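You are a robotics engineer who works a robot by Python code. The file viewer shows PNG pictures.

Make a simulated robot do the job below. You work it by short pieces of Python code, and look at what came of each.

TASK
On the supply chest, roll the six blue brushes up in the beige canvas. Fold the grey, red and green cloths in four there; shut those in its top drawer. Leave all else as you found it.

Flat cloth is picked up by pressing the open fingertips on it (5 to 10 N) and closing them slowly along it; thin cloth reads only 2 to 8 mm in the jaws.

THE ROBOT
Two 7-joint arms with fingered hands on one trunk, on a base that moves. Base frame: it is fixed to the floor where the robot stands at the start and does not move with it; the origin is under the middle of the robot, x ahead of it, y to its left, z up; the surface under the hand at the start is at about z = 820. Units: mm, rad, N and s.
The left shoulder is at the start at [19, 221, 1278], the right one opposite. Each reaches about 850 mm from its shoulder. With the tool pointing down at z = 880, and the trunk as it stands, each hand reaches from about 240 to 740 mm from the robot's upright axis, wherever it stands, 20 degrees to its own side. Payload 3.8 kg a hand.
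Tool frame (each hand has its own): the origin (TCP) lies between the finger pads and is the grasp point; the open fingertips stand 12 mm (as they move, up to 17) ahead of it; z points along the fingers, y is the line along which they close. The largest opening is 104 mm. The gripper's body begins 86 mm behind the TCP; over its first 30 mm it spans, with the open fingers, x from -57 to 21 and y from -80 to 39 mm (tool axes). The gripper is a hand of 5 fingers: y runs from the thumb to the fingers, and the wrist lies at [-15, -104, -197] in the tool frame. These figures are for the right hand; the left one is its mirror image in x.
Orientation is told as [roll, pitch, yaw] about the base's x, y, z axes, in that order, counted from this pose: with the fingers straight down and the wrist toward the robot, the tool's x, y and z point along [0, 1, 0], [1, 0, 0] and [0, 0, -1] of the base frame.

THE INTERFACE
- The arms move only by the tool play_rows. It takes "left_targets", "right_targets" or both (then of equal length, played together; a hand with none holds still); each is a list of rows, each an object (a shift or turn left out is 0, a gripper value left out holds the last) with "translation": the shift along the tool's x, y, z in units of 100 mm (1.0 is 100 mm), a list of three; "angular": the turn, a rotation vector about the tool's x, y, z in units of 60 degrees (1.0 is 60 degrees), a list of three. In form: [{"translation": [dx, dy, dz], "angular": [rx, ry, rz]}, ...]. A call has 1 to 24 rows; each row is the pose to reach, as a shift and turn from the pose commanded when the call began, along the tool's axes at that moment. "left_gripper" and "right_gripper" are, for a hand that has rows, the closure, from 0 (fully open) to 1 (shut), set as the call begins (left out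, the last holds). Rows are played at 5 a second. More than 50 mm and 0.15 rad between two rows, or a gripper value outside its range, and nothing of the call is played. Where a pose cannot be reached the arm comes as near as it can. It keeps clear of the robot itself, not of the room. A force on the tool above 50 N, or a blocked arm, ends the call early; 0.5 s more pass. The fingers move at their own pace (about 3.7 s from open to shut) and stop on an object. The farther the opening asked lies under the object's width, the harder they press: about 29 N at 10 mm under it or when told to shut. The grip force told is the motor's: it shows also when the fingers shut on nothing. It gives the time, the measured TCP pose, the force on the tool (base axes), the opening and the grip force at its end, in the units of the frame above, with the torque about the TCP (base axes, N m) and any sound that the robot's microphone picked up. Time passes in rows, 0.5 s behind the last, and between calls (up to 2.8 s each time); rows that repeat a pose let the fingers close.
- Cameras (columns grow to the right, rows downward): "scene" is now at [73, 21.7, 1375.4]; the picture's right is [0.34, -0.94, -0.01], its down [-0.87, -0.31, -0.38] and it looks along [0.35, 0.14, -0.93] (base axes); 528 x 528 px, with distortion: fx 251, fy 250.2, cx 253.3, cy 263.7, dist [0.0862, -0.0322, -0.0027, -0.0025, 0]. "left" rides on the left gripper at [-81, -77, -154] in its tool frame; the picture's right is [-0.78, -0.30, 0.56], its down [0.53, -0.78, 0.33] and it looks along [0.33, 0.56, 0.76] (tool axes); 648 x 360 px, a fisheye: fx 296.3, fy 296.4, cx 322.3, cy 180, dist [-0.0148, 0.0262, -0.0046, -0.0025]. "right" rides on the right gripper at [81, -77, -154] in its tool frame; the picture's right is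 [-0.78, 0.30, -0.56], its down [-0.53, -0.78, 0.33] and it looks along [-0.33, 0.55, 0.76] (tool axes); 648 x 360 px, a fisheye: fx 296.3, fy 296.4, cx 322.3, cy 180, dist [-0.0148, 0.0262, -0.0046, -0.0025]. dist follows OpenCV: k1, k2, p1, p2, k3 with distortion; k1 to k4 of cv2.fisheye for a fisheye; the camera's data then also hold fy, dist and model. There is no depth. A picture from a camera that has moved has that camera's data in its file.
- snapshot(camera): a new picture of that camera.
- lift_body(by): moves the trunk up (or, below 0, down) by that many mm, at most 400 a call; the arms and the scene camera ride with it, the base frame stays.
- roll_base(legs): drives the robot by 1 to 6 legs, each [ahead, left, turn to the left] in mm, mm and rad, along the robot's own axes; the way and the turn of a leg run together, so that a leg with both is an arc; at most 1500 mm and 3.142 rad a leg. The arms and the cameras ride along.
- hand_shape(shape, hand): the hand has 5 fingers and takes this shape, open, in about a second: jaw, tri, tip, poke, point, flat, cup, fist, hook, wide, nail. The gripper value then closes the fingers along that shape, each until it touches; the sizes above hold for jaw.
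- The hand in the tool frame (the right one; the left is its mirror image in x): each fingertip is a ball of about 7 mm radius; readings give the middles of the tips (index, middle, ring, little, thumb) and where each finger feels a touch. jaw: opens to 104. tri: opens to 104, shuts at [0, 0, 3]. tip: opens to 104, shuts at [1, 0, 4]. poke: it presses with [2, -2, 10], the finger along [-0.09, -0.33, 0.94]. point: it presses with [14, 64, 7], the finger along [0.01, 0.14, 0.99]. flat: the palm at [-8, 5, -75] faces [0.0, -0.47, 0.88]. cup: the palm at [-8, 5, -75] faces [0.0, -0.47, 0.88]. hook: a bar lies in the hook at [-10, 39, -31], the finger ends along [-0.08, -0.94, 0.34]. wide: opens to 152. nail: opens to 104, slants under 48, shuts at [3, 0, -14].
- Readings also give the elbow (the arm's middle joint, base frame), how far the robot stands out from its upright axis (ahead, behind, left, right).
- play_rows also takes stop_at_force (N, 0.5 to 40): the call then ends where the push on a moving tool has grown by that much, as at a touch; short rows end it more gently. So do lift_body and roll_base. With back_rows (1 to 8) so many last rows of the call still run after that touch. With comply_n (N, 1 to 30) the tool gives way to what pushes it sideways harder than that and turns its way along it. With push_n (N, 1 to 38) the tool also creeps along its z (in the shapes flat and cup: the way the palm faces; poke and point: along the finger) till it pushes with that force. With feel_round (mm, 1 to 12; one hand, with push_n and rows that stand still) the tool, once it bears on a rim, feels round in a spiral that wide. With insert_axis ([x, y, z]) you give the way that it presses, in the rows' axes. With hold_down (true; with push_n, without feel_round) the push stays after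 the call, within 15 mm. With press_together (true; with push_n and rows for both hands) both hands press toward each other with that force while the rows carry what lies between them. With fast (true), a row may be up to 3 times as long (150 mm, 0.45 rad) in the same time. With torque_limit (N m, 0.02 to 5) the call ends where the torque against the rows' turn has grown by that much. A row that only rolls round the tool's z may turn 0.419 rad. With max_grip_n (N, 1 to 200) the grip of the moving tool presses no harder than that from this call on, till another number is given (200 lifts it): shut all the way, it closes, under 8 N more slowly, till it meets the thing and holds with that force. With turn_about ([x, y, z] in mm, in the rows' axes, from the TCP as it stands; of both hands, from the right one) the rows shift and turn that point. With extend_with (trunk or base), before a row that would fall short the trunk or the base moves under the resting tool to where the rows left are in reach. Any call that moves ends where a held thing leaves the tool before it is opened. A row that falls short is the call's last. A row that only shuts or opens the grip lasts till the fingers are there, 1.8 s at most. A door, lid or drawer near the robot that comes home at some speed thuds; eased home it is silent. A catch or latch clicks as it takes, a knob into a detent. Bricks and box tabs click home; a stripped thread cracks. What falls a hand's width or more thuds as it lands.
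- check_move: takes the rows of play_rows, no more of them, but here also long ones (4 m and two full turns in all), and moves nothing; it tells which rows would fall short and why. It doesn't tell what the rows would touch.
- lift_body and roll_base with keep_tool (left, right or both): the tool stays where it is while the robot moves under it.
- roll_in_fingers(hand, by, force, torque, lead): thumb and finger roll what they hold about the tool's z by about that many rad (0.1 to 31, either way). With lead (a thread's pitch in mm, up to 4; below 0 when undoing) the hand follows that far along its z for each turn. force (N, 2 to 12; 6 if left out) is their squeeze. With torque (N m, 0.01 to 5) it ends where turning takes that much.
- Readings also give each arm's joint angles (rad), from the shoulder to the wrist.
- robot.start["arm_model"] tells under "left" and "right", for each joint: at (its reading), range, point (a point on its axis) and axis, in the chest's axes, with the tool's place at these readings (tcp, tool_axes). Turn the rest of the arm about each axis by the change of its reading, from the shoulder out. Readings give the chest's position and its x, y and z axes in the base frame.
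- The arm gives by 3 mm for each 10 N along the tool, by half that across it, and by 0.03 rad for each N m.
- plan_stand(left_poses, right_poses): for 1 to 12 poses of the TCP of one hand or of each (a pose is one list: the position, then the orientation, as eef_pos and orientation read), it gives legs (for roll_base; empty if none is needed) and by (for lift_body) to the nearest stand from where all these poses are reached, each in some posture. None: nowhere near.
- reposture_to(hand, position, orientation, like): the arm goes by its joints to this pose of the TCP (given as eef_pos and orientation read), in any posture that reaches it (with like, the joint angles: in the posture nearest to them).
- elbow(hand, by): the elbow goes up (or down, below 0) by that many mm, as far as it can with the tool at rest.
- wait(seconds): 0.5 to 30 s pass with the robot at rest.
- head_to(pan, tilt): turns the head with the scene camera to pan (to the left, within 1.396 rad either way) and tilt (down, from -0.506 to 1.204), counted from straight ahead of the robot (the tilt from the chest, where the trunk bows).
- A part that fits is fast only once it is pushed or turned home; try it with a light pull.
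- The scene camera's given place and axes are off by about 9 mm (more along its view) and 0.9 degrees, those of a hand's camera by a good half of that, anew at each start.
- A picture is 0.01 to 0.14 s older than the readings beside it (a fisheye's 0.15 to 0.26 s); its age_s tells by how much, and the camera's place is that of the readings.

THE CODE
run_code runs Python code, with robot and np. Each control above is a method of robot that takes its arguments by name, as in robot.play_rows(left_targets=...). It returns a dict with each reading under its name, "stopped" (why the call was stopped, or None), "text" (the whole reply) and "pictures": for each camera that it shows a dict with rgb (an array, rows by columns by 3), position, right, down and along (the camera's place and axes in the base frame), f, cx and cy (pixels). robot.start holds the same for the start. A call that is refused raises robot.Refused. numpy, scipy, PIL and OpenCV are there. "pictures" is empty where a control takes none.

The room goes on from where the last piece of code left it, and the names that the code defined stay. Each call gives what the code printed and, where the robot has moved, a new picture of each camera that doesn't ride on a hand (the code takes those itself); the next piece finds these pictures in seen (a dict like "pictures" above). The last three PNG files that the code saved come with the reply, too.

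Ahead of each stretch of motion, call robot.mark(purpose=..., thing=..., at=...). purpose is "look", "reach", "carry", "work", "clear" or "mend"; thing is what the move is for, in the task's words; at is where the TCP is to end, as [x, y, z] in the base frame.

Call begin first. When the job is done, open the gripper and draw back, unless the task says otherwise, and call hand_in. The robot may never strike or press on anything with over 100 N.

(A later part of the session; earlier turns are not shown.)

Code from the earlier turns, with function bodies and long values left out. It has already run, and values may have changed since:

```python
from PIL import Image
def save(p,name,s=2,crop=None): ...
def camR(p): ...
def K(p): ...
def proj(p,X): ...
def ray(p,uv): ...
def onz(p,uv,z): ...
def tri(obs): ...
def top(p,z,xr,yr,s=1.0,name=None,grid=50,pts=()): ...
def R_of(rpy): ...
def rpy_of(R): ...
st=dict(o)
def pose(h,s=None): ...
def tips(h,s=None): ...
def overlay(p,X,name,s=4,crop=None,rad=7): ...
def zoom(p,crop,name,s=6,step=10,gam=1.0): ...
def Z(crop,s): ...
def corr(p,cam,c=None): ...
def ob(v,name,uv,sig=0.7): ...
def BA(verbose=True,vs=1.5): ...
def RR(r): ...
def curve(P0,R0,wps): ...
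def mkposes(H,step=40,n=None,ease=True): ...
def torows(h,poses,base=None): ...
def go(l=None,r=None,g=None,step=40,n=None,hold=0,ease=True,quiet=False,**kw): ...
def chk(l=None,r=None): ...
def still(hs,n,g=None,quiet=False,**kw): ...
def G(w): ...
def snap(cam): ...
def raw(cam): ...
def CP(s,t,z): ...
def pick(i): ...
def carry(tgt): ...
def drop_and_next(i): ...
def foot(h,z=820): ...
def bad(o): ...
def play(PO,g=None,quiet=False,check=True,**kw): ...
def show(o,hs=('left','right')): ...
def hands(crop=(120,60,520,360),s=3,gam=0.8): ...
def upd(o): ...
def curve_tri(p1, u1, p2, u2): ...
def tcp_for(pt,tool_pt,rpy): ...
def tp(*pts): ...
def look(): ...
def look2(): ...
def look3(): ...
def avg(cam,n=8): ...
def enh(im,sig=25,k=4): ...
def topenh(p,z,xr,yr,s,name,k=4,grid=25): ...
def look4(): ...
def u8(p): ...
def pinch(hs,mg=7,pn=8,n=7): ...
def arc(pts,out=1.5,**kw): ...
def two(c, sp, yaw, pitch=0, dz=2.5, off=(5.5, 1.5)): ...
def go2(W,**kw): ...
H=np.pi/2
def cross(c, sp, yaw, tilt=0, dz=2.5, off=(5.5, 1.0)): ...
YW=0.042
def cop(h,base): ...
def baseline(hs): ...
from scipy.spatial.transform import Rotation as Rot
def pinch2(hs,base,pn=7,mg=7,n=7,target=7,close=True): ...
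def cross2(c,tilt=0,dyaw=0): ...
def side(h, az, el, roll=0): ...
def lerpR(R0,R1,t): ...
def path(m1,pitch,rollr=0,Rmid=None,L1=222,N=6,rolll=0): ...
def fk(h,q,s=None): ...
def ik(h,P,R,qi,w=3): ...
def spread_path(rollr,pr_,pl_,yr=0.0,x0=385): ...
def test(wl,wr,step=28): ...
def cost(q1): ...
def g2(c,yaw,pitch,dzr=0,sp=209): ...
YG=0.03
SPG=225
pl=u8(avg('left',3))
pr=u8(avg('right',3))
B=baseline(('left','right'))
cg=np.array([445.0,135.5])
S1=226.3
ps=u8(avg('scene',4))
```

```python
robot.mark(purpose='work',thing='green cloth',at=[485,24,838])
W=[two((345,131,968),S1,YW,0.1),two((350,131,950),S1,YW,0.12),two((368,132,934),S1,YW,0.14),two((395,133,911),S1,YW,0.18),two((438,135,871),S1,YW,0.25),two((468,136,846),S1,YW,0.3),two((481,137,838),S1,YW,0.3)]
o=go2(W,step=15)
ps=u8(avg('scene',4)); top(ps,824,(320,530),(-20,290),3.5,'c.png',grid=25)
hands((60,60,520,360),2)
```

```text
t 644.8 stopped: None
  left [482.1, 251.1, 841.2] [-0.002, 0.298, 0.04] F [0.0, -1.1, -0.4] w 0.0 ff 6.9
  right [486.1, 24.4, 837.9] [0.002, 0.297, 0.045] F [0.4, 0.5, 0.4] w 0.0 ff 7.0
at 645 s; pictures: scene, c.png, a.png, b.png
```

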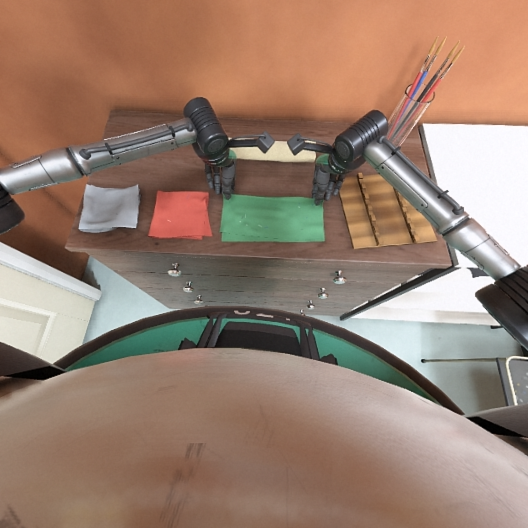

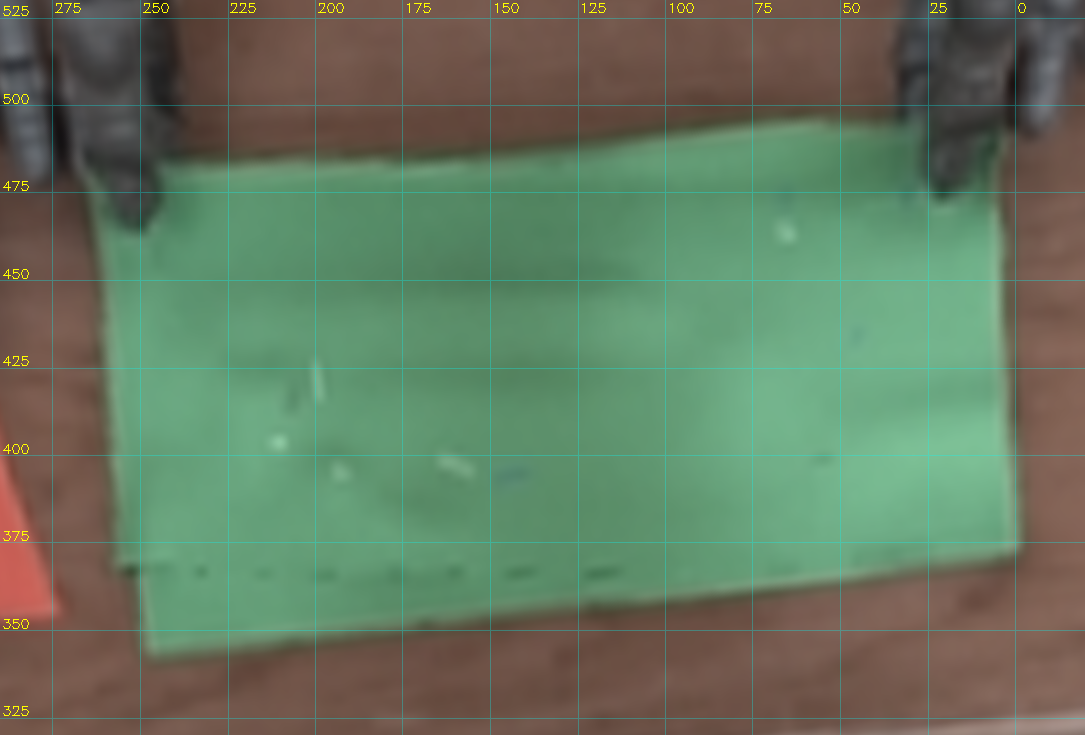

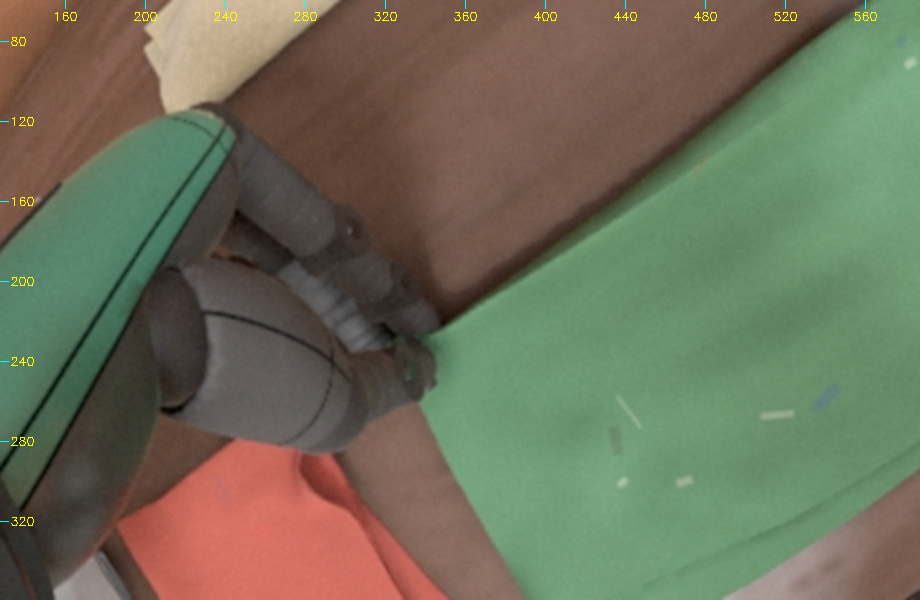

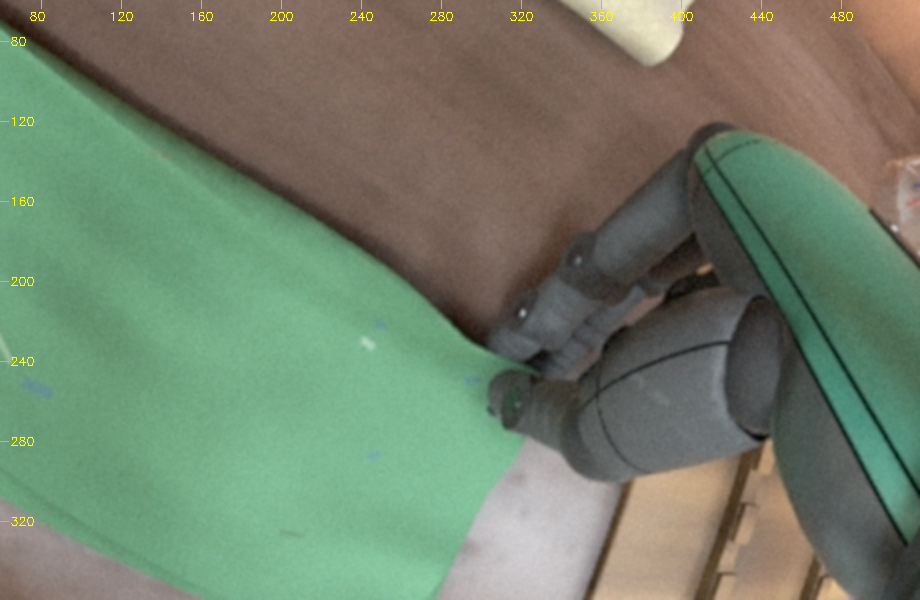

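```python
robot.mark(purpose='clear',thing='green cloth',at=[385,0,940])
o=go2([two((491,137,843),S1,YW,0.3)],n=5,hold=1,g=G(24),quiet=True)
o=go(l=[((494,258,880),[0,0.25,YW]),((475,275,945),[0,0,-0.6])],r=[((496,16,878),[0,0.25,YW]),((400,0,940),[0,0,0.6])],step=25)
ps=u8(avg('scene',6)); top(ps,824,(320,530),(-20,290),3.5,'c.png',grid=25)
pl=u8(avg('left',4)); pr=u8(avg('right',4))
zoom(pl,(300,20,648,360),'a.png',3,40,0.8); zoom(pr,(0,20,348,360),'b.png',3,40,0.9)
```

```text
t 649.3 stopped: None
  left [475.1, 275.2, 945.5] [0.002, 0.001, -0.602] F [0.5, 0.4, -0.1] w 23.7 ff 0.0
  right [399.8, 0.7, 940.8] [-0.002, 0.007, 0.593] F [0.3, -0.7, -0.4] w 26.5 ff 0.2
at 649 s; pictures: scene, c.png, a.png, b.png
```

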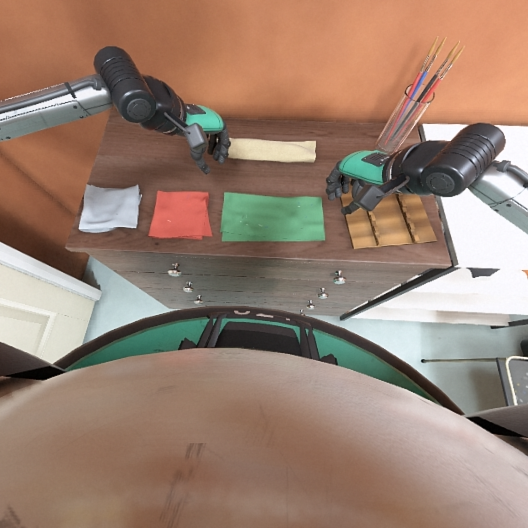

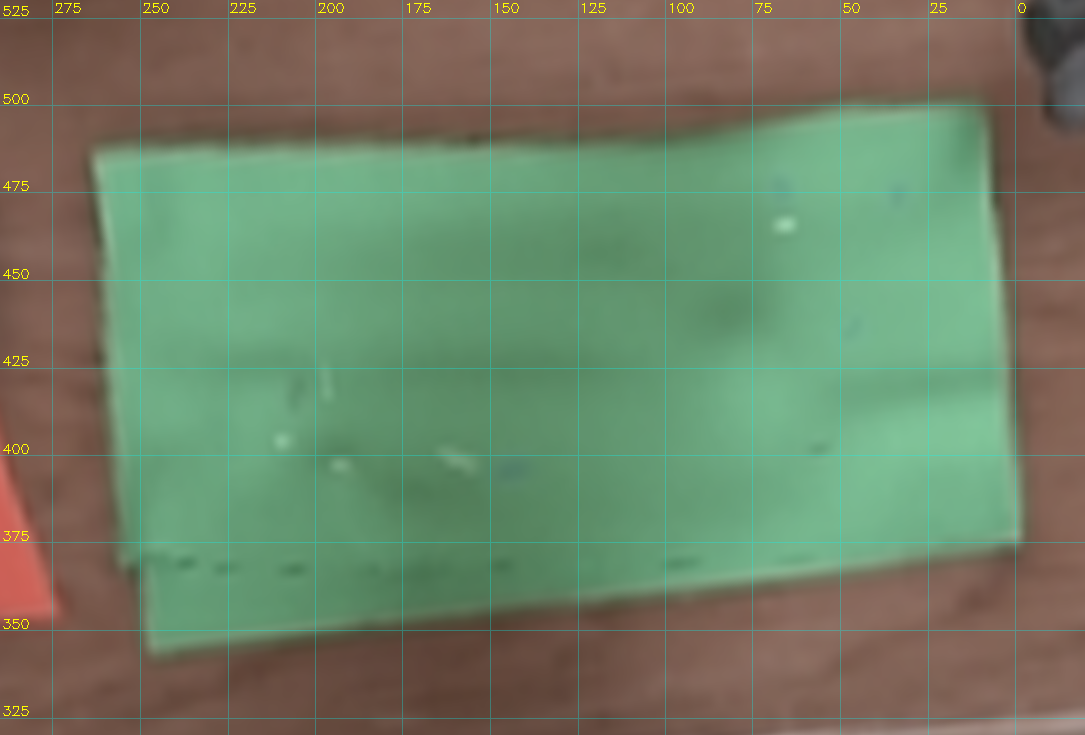

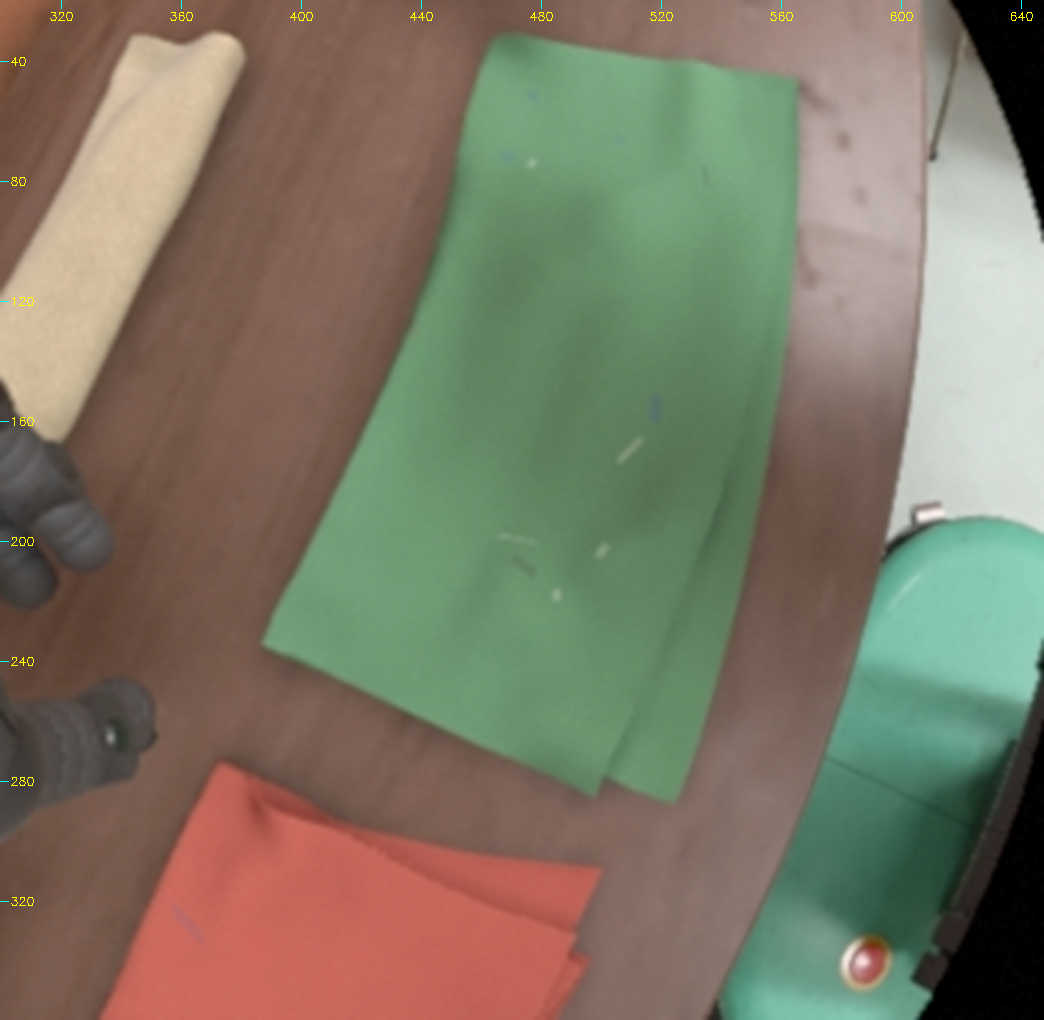

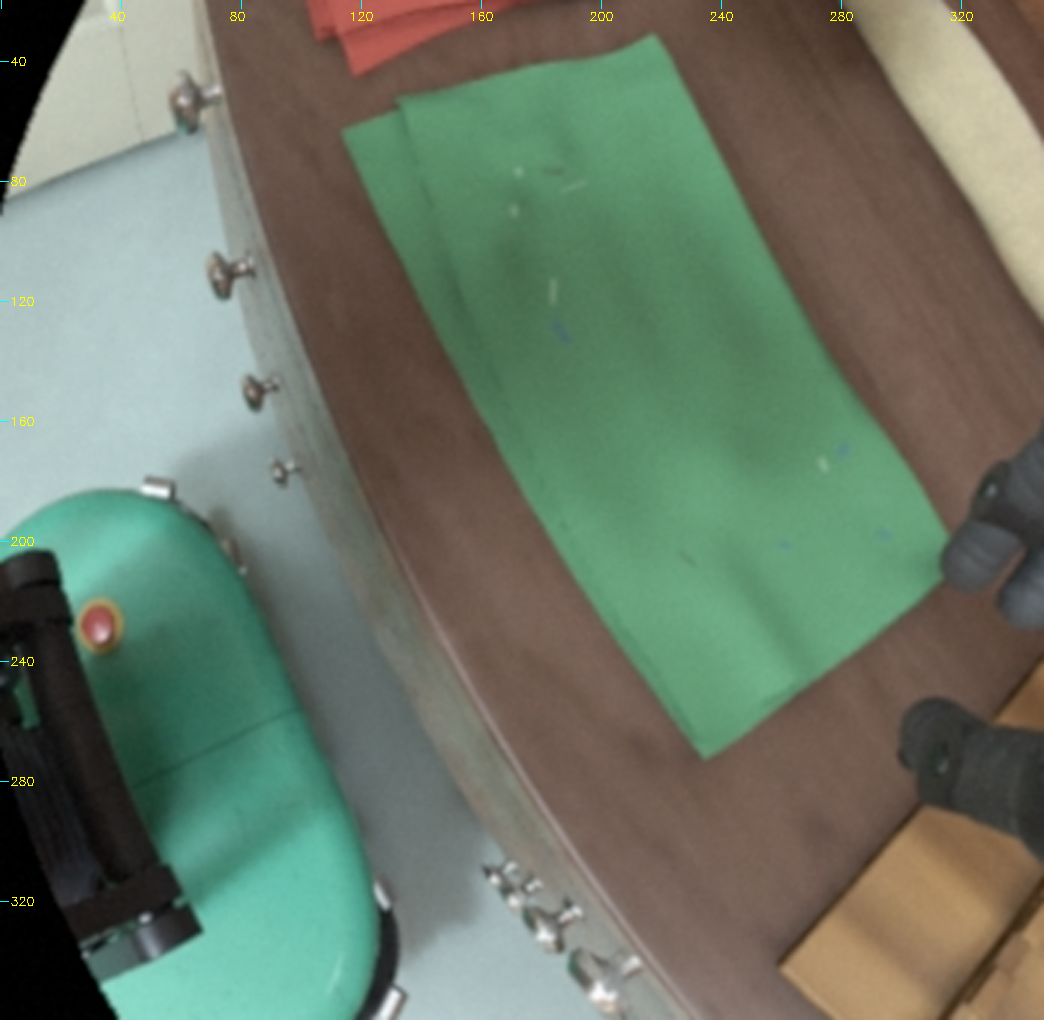

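```python
Yc=0.08; Y2=0.08; SP2=92
robot.mark(purpose='reach',thing='green cloth',at=[383,122,835])
c2=np.array([429.0,125.7])
o=go(l=[((482,175,915),[0,-0.03,-1.25]),cross2((*c2,870),0.05)[0],cross2((*c2,848),0.05)[0]],r=[((385,85,912),[0,0.03,1.35]),cross2((*c2,870),0.05)[1],cross2((*c2,848),0.05)[1]],step=25,g=G(38))
B=baseline(('left','right'))
o=go2([cross2((*c2,835.5),0.05)],step=10,quiet=True)
o=pinch2(('left','right'),B)
if min(st['left_finger_force'],st['right_finger_force'])<6: o=still(('left','right'),2,push_n=7)
print(st['left_fingertips'],st['right_fingertips'])
robot.mark(purpose='work',thing='green cloth',at=[383,122,880])
o=go2([cross2((*c2,880),0.05)],step=14)
hands((120,100,520,360),2)
ps=raw('scene'); zoom(ps,(190,150,350,270),'c.png',6,10,1.0)
```

```text
t 653.1 stopped: None
  left [480.7, 130.0, 850.5] [0.0, -0.053, -1.489] F [-0.1, 0.3, -0.2] w 36.8 ff 0.1
  right [382.9, 122.3, 848.8] [0.002, 0.046, 1.653] F [0.4, -0.7, -0.3] w 38.6 ff 0.0
left z 835.7 cop y -27 x -2 Fz 6.1 dpitch 0.030
right z 833.5 cop y 27 x 5 Fz 8.1 dpitch -0.022
t 657.1 stopped: None
  left [480.2, 128.8, 836.0] [0.002, -0.021, -1.494] F [-0.8, 0.0, 7.6] w 0.0 ff 7.3
  right [383.0, 122.6, 832.8] [-0.005, 0.024, 1.649] F [0.7, 1.1, 8.1] w 0.0 ff 0.1
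  * left_mean force [-0.25, 1.3, 6.69]
  * right_mean force [0.59, 0.65, 6.58]
t 658.1 stopped: None
  left [480.2, 129.2, 835.6] [0.0, -0.021, -1.494] F [-1.2, 0.8, 7.3] w 0.0 ff 7.2
  right [383.9, 123.0, 832.9] [-0.007, 0.028, 1.649] F [2.1, -0.3, 7.2] w 0.0 ff 6.5
  * left_mean force [-1.01, 0.66, 7.13]
  * right_mean force [1.44, 0.58, 7.76]
[[-5.8, 5.0, 3.7], [12.0, 2.4, 3.9], [28.4, 0.1, -0.2], [41.9, 2.4, -12.8], [0.0, -11.5, 3.4]] [[6.2, 3.2, 3.5], [-11.3, 2.2, 4.6], [-26.6, 0.1, 1.0], [-42.1, 1.8, -11.7], [-0.4, -12.7, 3.4]]
t 659.6 stopped: None
  left [480.0, 131.0, 878.7] [0.002, -0.047, -1.492] F [-0.7, -0.3, -0.4] w 0.0 ff 6.9
  right [383.1, 120.5, 876.0] [0.005, 0.045, 1.651] F [1.3, -0.4, -0.6] w 0.0 ff 7.2
at 660 s; pictures: scene, a.png, b.png, c.png
```

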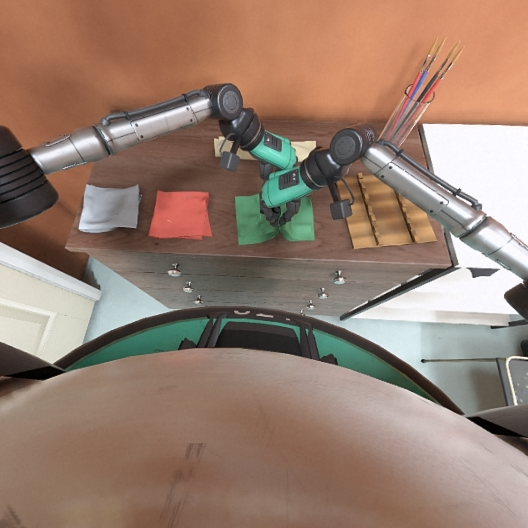

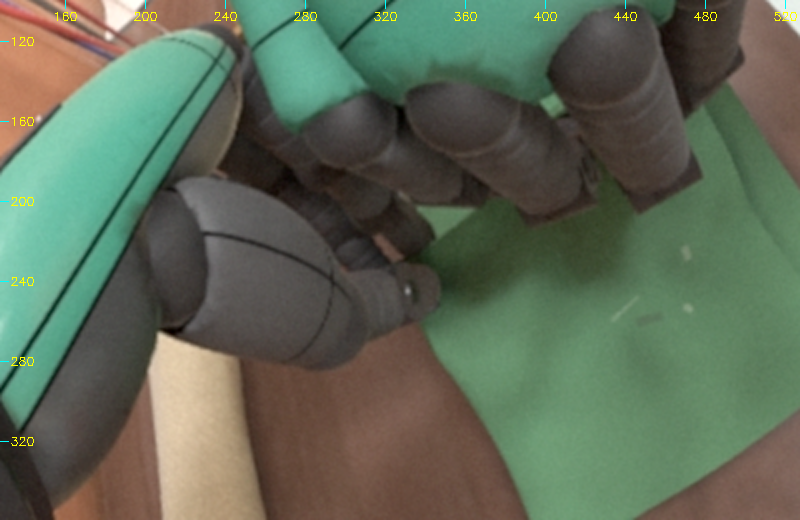

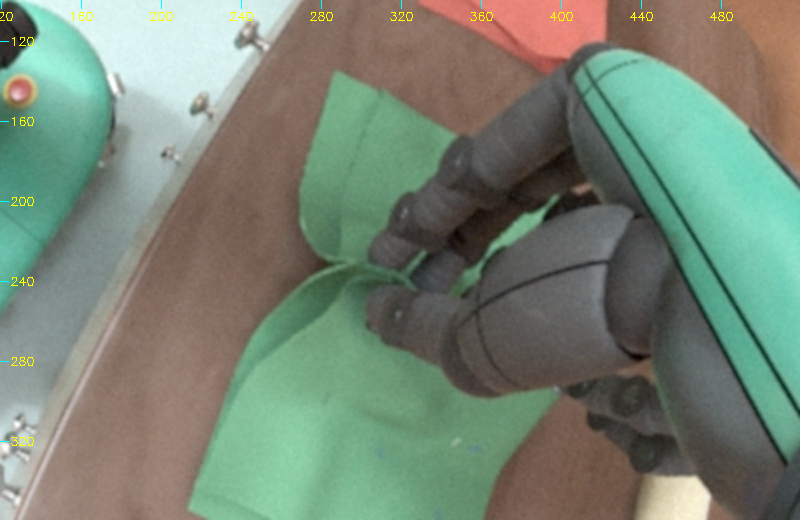

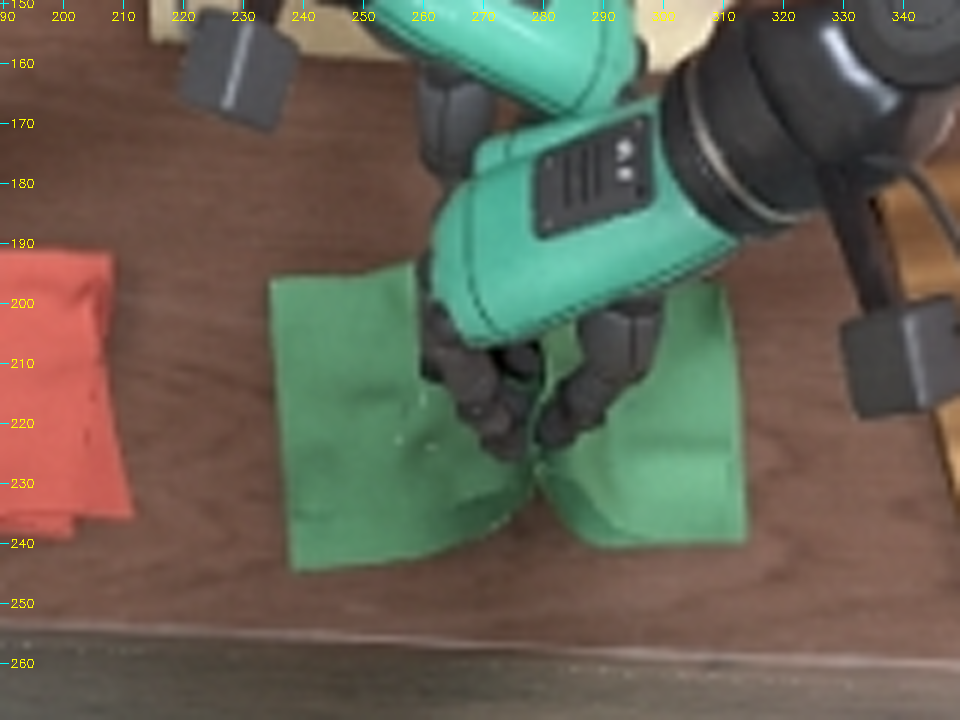

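```python
SP2=91.6
robot.mark(purpose='work',thing='green cloth',at=[362,90,986])
o=go2([cross2((424,122,935),0.05,-0.01),cross2((408,92,987),0.04,-0.04)],step=20)
ps=u8(avg('scene',4)); ps=u8(avg('scene',4)); zoom(ps,(240,130,350,250),'c.png',8,10,1.0)
hands((120,100,520,360),2)
```

```text
t 661.8 stopped: None
  left [459.5, 95.2, 989.3] [-0.002, -0.044, -1.531] F [-0.8, 0.2, -0.6] w 0.0 ff 7.1
  right [361.9, 90.7, 987.0] [0.002, 0.046, 1.613] F [1.3, -0.4, -0.5] w 0.0 ff 6.9
at 663 s; pictures: scene, c.png, a.png, b.png
```

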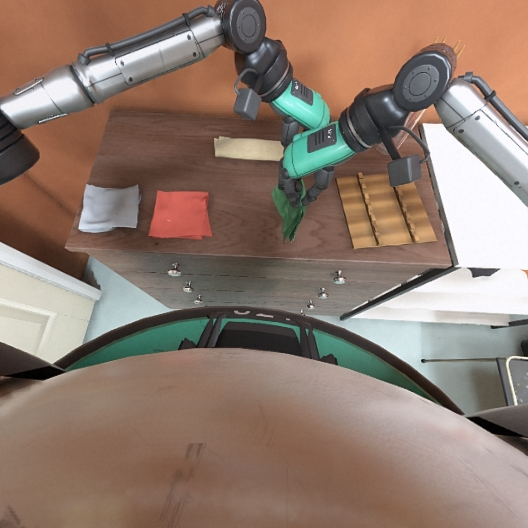

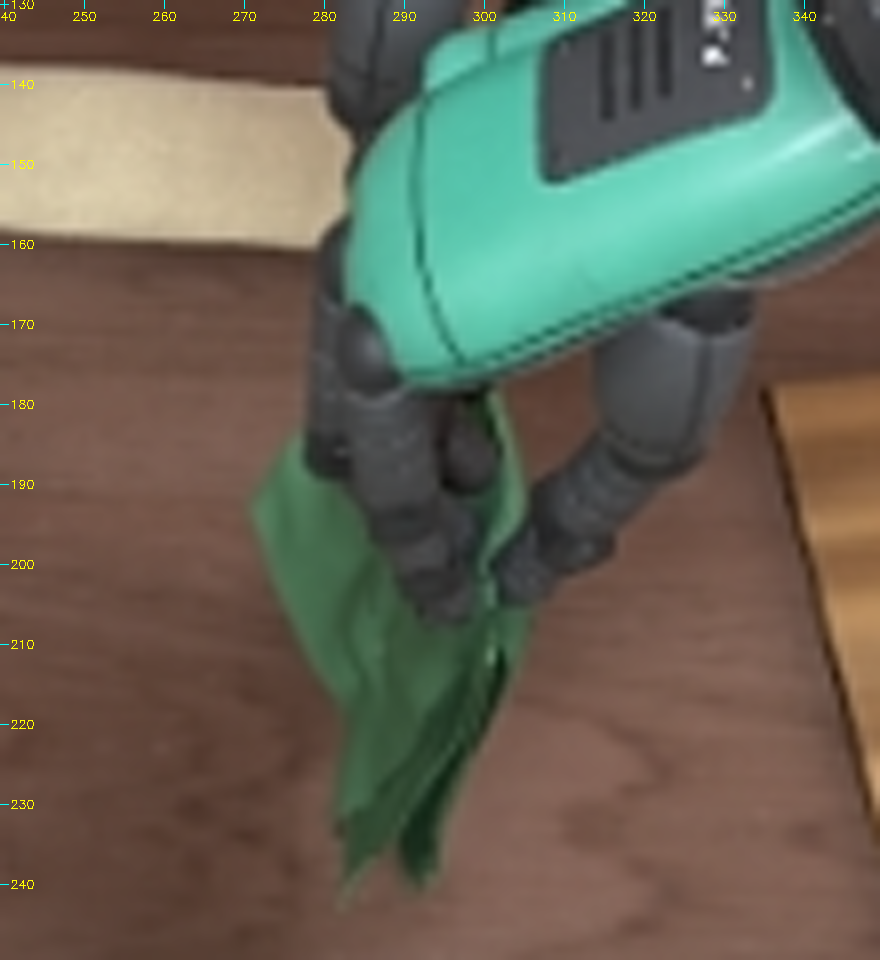

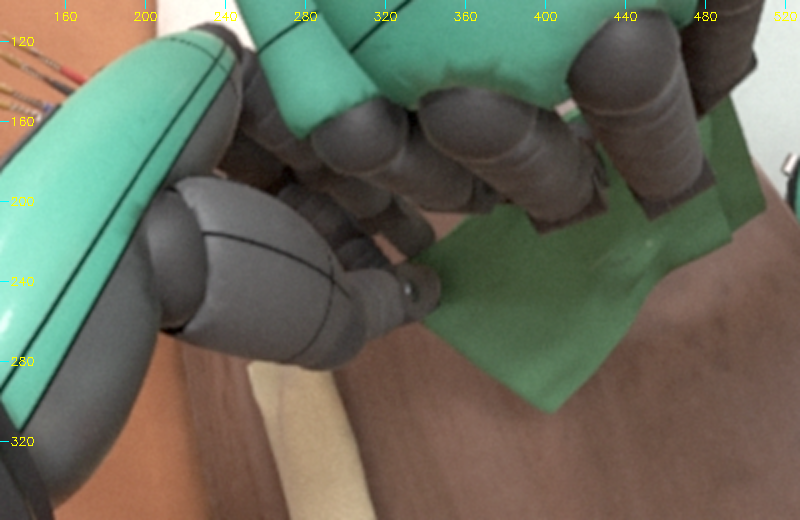

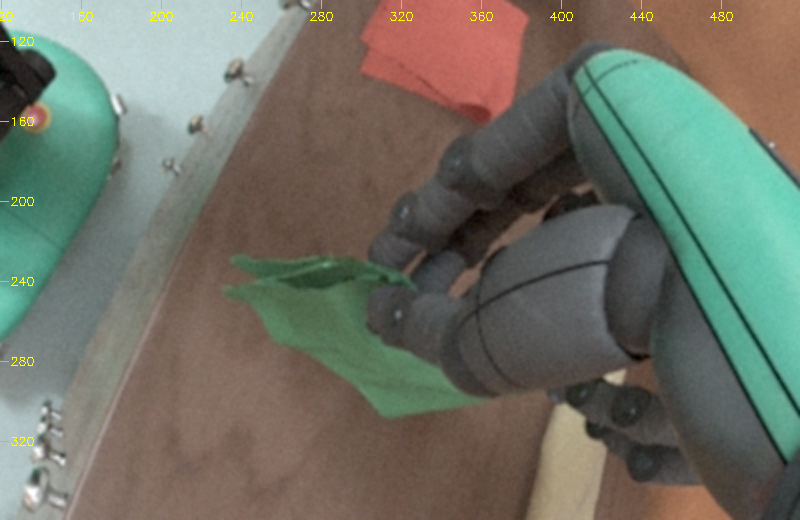

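```python
Yc=0.04; Y2=0.04; SP2=91.3
def cross3(c,tilt,a):
    (pl_,rl),(pr_,rr)=cross2(c,tilt); Q=Rot.from_rotvec(np.array([np.cos(Yc),np.sin(Yc),0])*a).as_matrix()
    return (pl_,Q@R_of(rl)),(pr_,Q@R_of(rr))
robot.mark(purpose='work',thing='green cloth',at=[356,228,840])
W=[cross3((406,78,968),0.04,-0.2),cross3((405,84,950),0.04,-0.3),cross3((404,110,938),0.04,-0.3),cross3((404,140,918),0.05,-0.3),cross3((403,188,875),0.05,-0.28),cross3((402,218,849),0.05,-0.22),cross3((402,229,841),0.05,-0.2)]
t=test([w[0] for w in W],[w[1] for w in W],15); print(t)
o=go2(W,step=15)
ps=u8(avg('scene',6)); top(ps,825,(310,510),(60,280),5,'c.png',grid=25)
pr=u8(avg('right',4)); zoom(pr,(200,180,460,360),'b.png',4,20,0.9)
```

```text
every row is in reach
t 667.9 stopped: None
  left [452.6, 231.9, 843.9] [-0.002, -0.251, -1.531] F [0.1, -0.1, 0.0] w 0.0 ff 6.9
  right [356.0, 227.6, 841.7] [0.0, 0.248, 1.613] F [0.8, -0.3, 0.2] w 0.0 ff 7.2
at 668 s; pictures: scene, c.png, b.png
```

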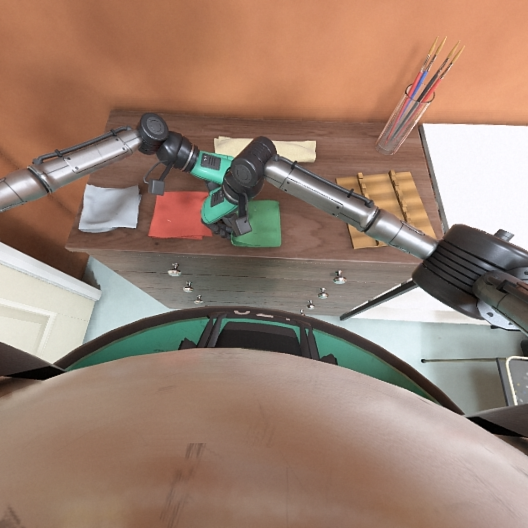

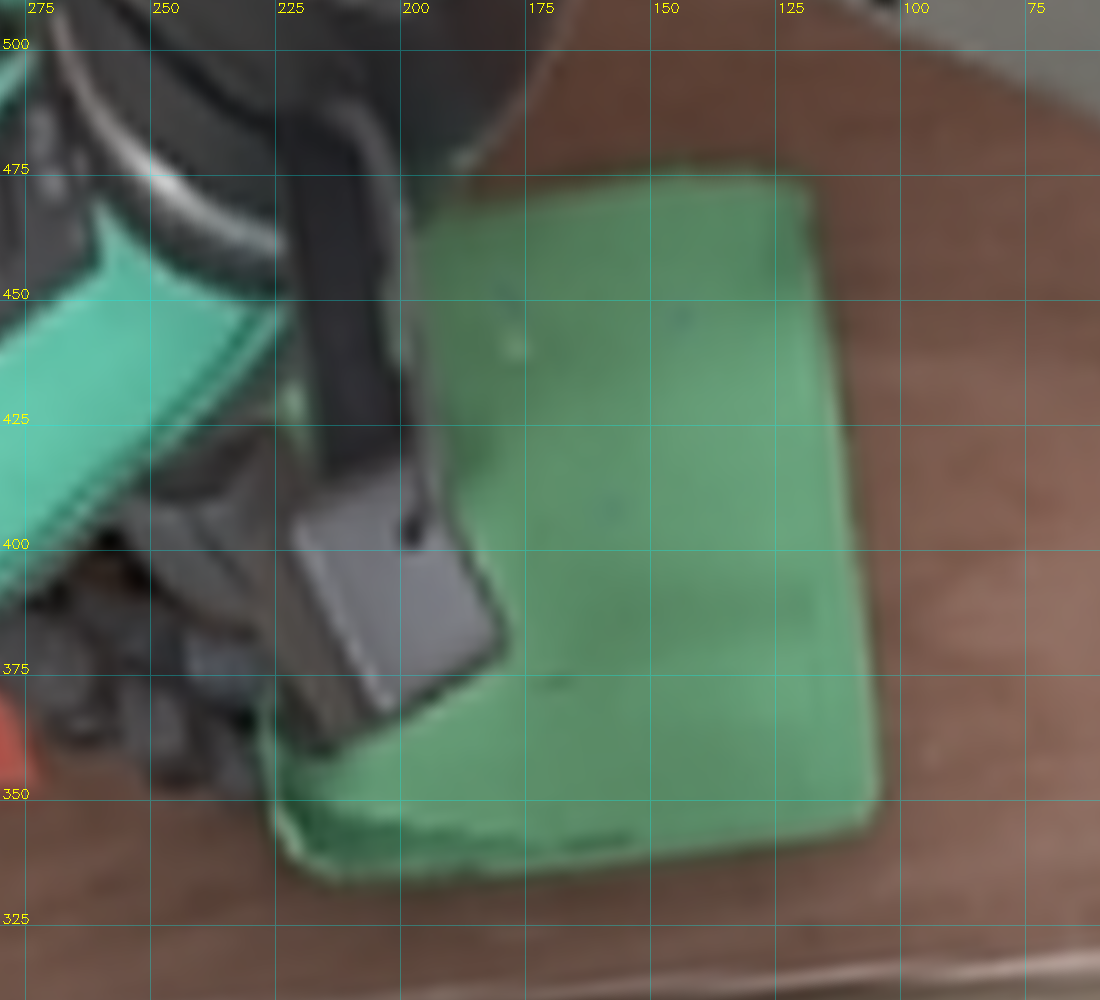

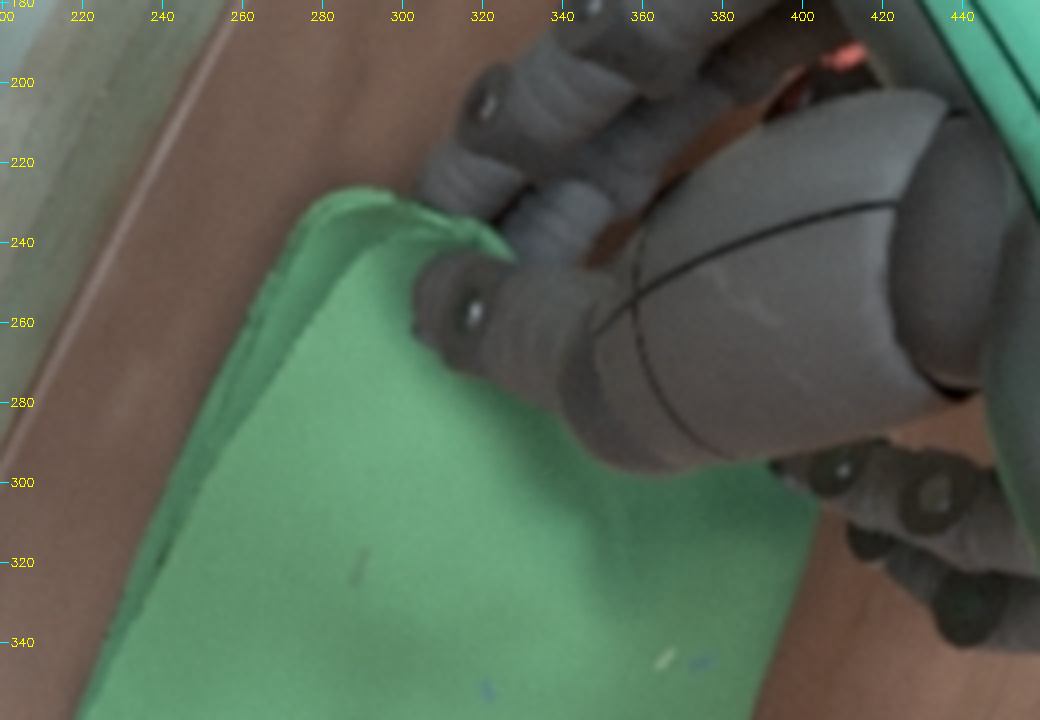

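```python
robot.mark(purpose='clear',thing='green cloth',at=[340,-20,930])
o=go2([cross3((402,238,846),0.05,-0.18)],n=5,hold=1,g=G(22),quiet=True)
o=go(l=[((455,243,885),[0,-0.2,-H+Y2]),((420,320,940),[0,-0.1,-0.9]),((350,380,935),[0,-0.15,-0.3])],r=[((356,233,882),[0,0.18,H+Y2]),((350,110,940),[0,0,1.0]),((340,-40,935),[0,-0.15,0.3])],step=30)
ps=u8(avg('scene',8)); top(ps,825,(290,520),(70,620),2.2,'c.png',grid=25)
pl=u8(avg('left',4)); pr=u8(avg('right',4))
zoom(pl,(280,0,648,360),'a.png',3,40,0.8); zoom(pr,(0,0,368,360),'b.png',3,40,0.9)
```

```text
t 673.5 stopped: None
  left [350.2, 379.4, 935.0] [0.002, -0.154, -0.302] F [0.1, 0.5, -0.4] w 22.5 ff 0.1
  right [339.3, -39.6, 935.2] [0.002, -0.154, 0.293] F [0.4, -0.8, -0.9] w 23.1 ff 0.2
at 674 s; pictures: scene, c.png, a.png, b.png
```

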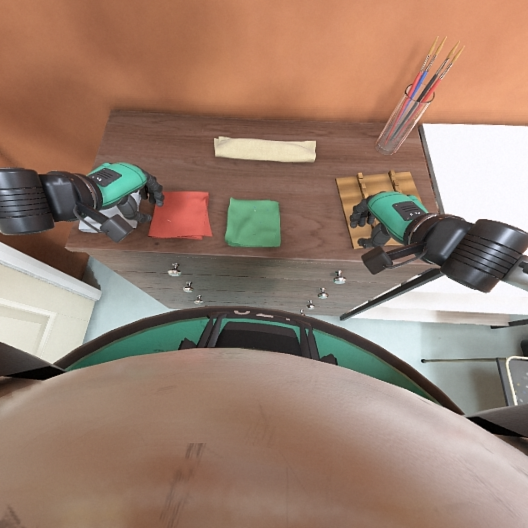

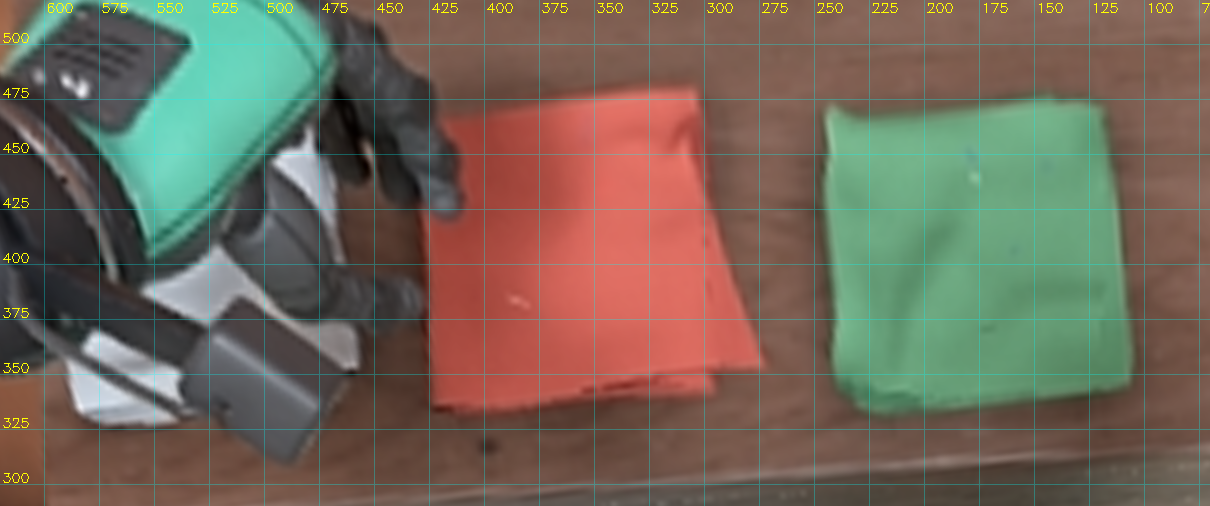

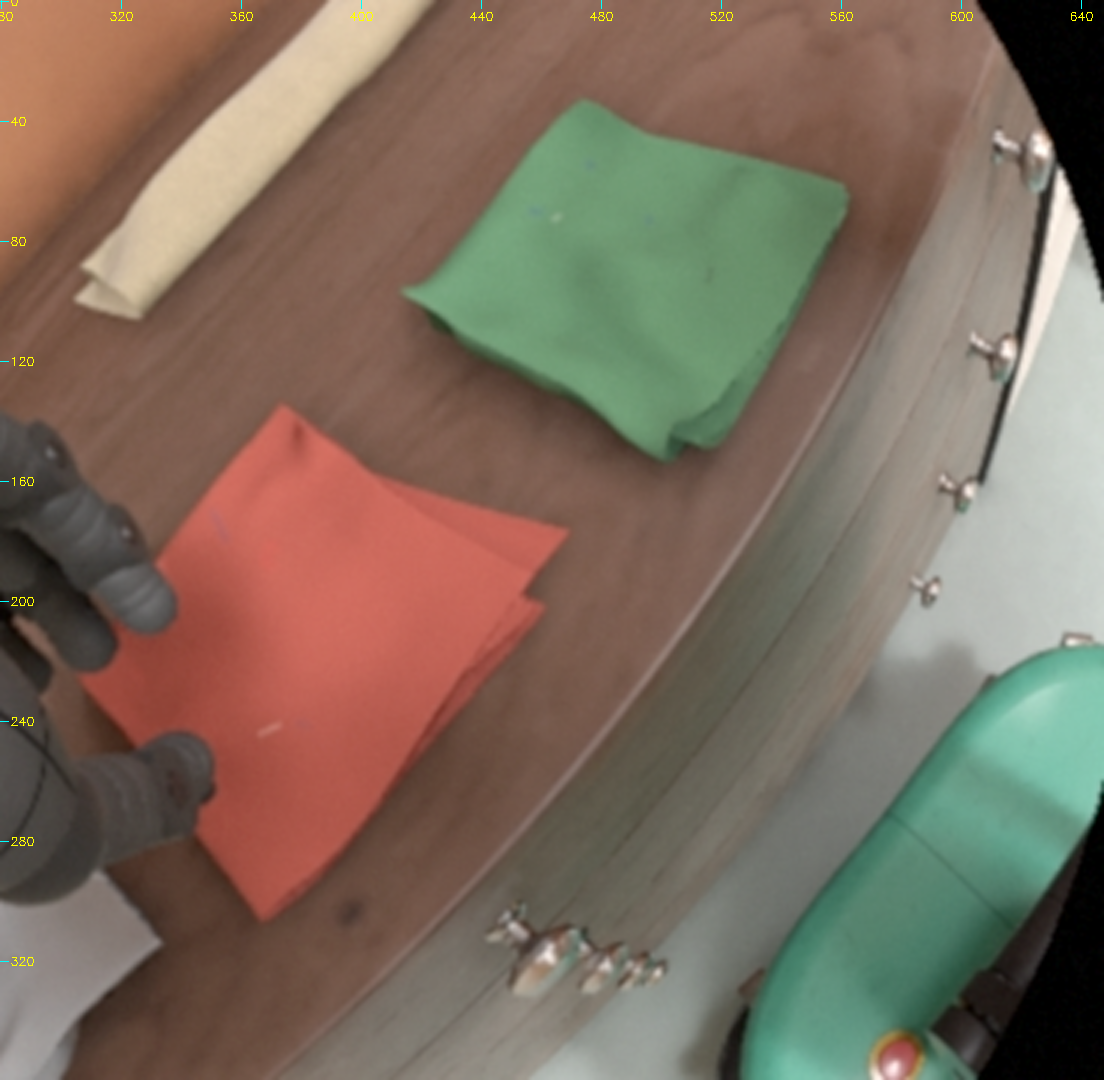

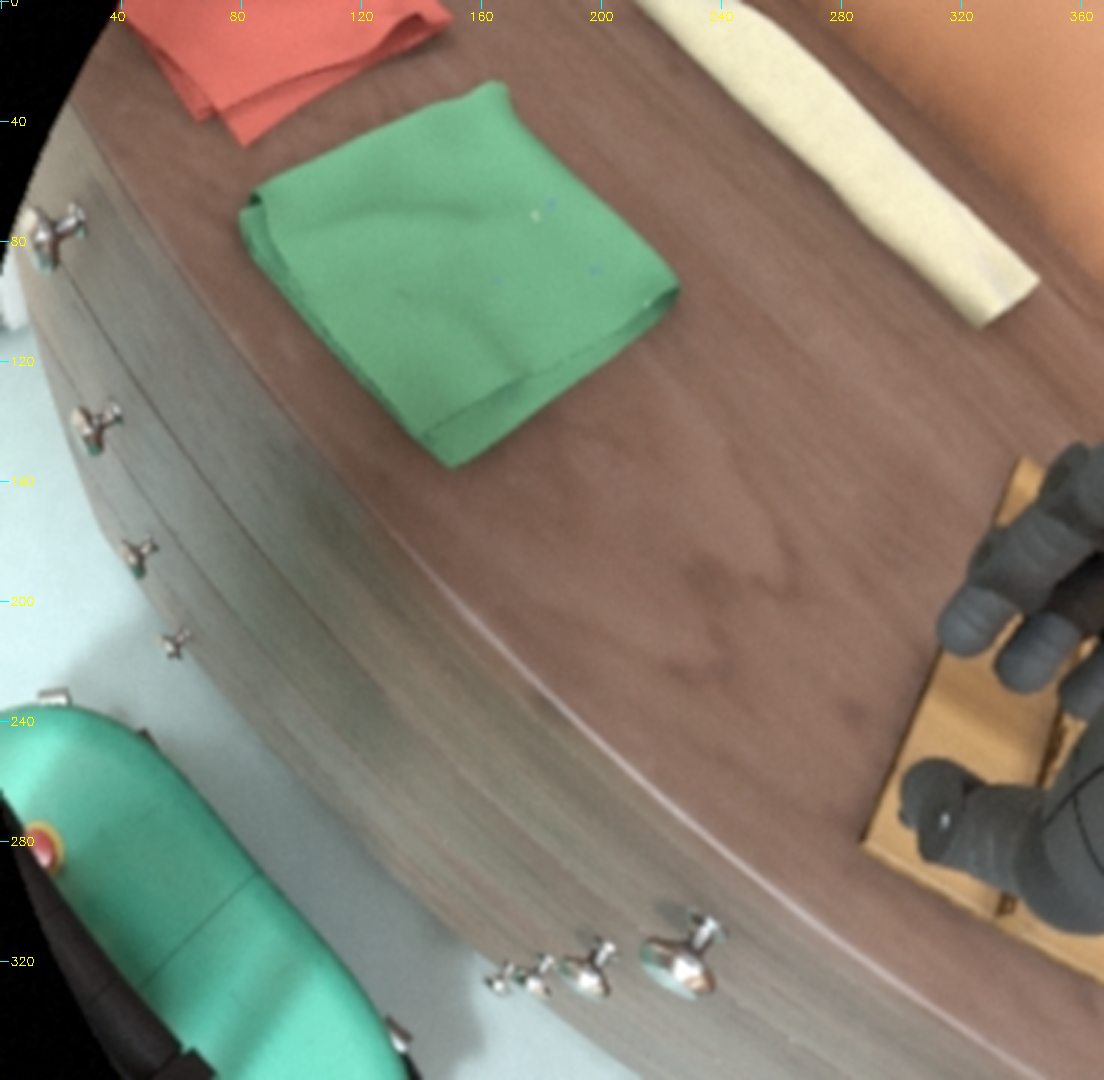

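```python
zoom(pr,(195,295,255,340),'b.png',14,5,0.9); zoom(pl,(430,290,490,340),'a.png',14,5,0.9)
z1=np.array(Image.open('a.png')); 
zoom(ps,(160,255,200,300),'c.png',12,5,0.9); A=np.array(Image.open('c.png')); zoom(ps,(315,262,355,307),'c.png',12,5,0.9); Bq=np.array(Image.open('c.png')); Image.fromarray(np.hstack([A,Bq])).save('c.png')
plc=dict(pl); plc['position']=np.array(pl['position'])-[5.5,1.5,2.5]
print('R head',tri([(pr,(225,322)),(plc,(625,53)),(ps,(339,279))]),'base',tri([(pr,(235,309)),(plc,(612,47))]))
print('L head',tri([(plc,(461,320)),(pr,(14,79)),(ps,(174,272))]),'base',tri([(plc,(448,308)),(pr,(26,72))]))
print('2nd',tri([(pr,(194,325)),(plc,(614,118))]),tri([(plc,(481,322)),(pr,(29,143))]))
```

```text
R head (array([315.278, -71.604, 717.747]), [1.4831442590713046, 1.5963325630775866, 2.0953199191072054]) base (array([337.818, -73.746, 715.925]), [0.19335791185679327, 0.1933579118567802])
L head (array([289.   , 382.24 , 710.709]), [6.183761011209025, 7.0987832001163955, 0.9240689765978394]) base (array([311.829, 384.635, 710.506]), [6.511092734127003, 6.511092734126861])
2nd (array([315.077, -72.611, 551.193]), [1.5436555355943478, 1.543655535594296]) (array([288.647, 381.104, 544.533]), [7.293825794343039, 7.293825794342993])
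at 674 s; pictures: b.png, a.png, c.png
```

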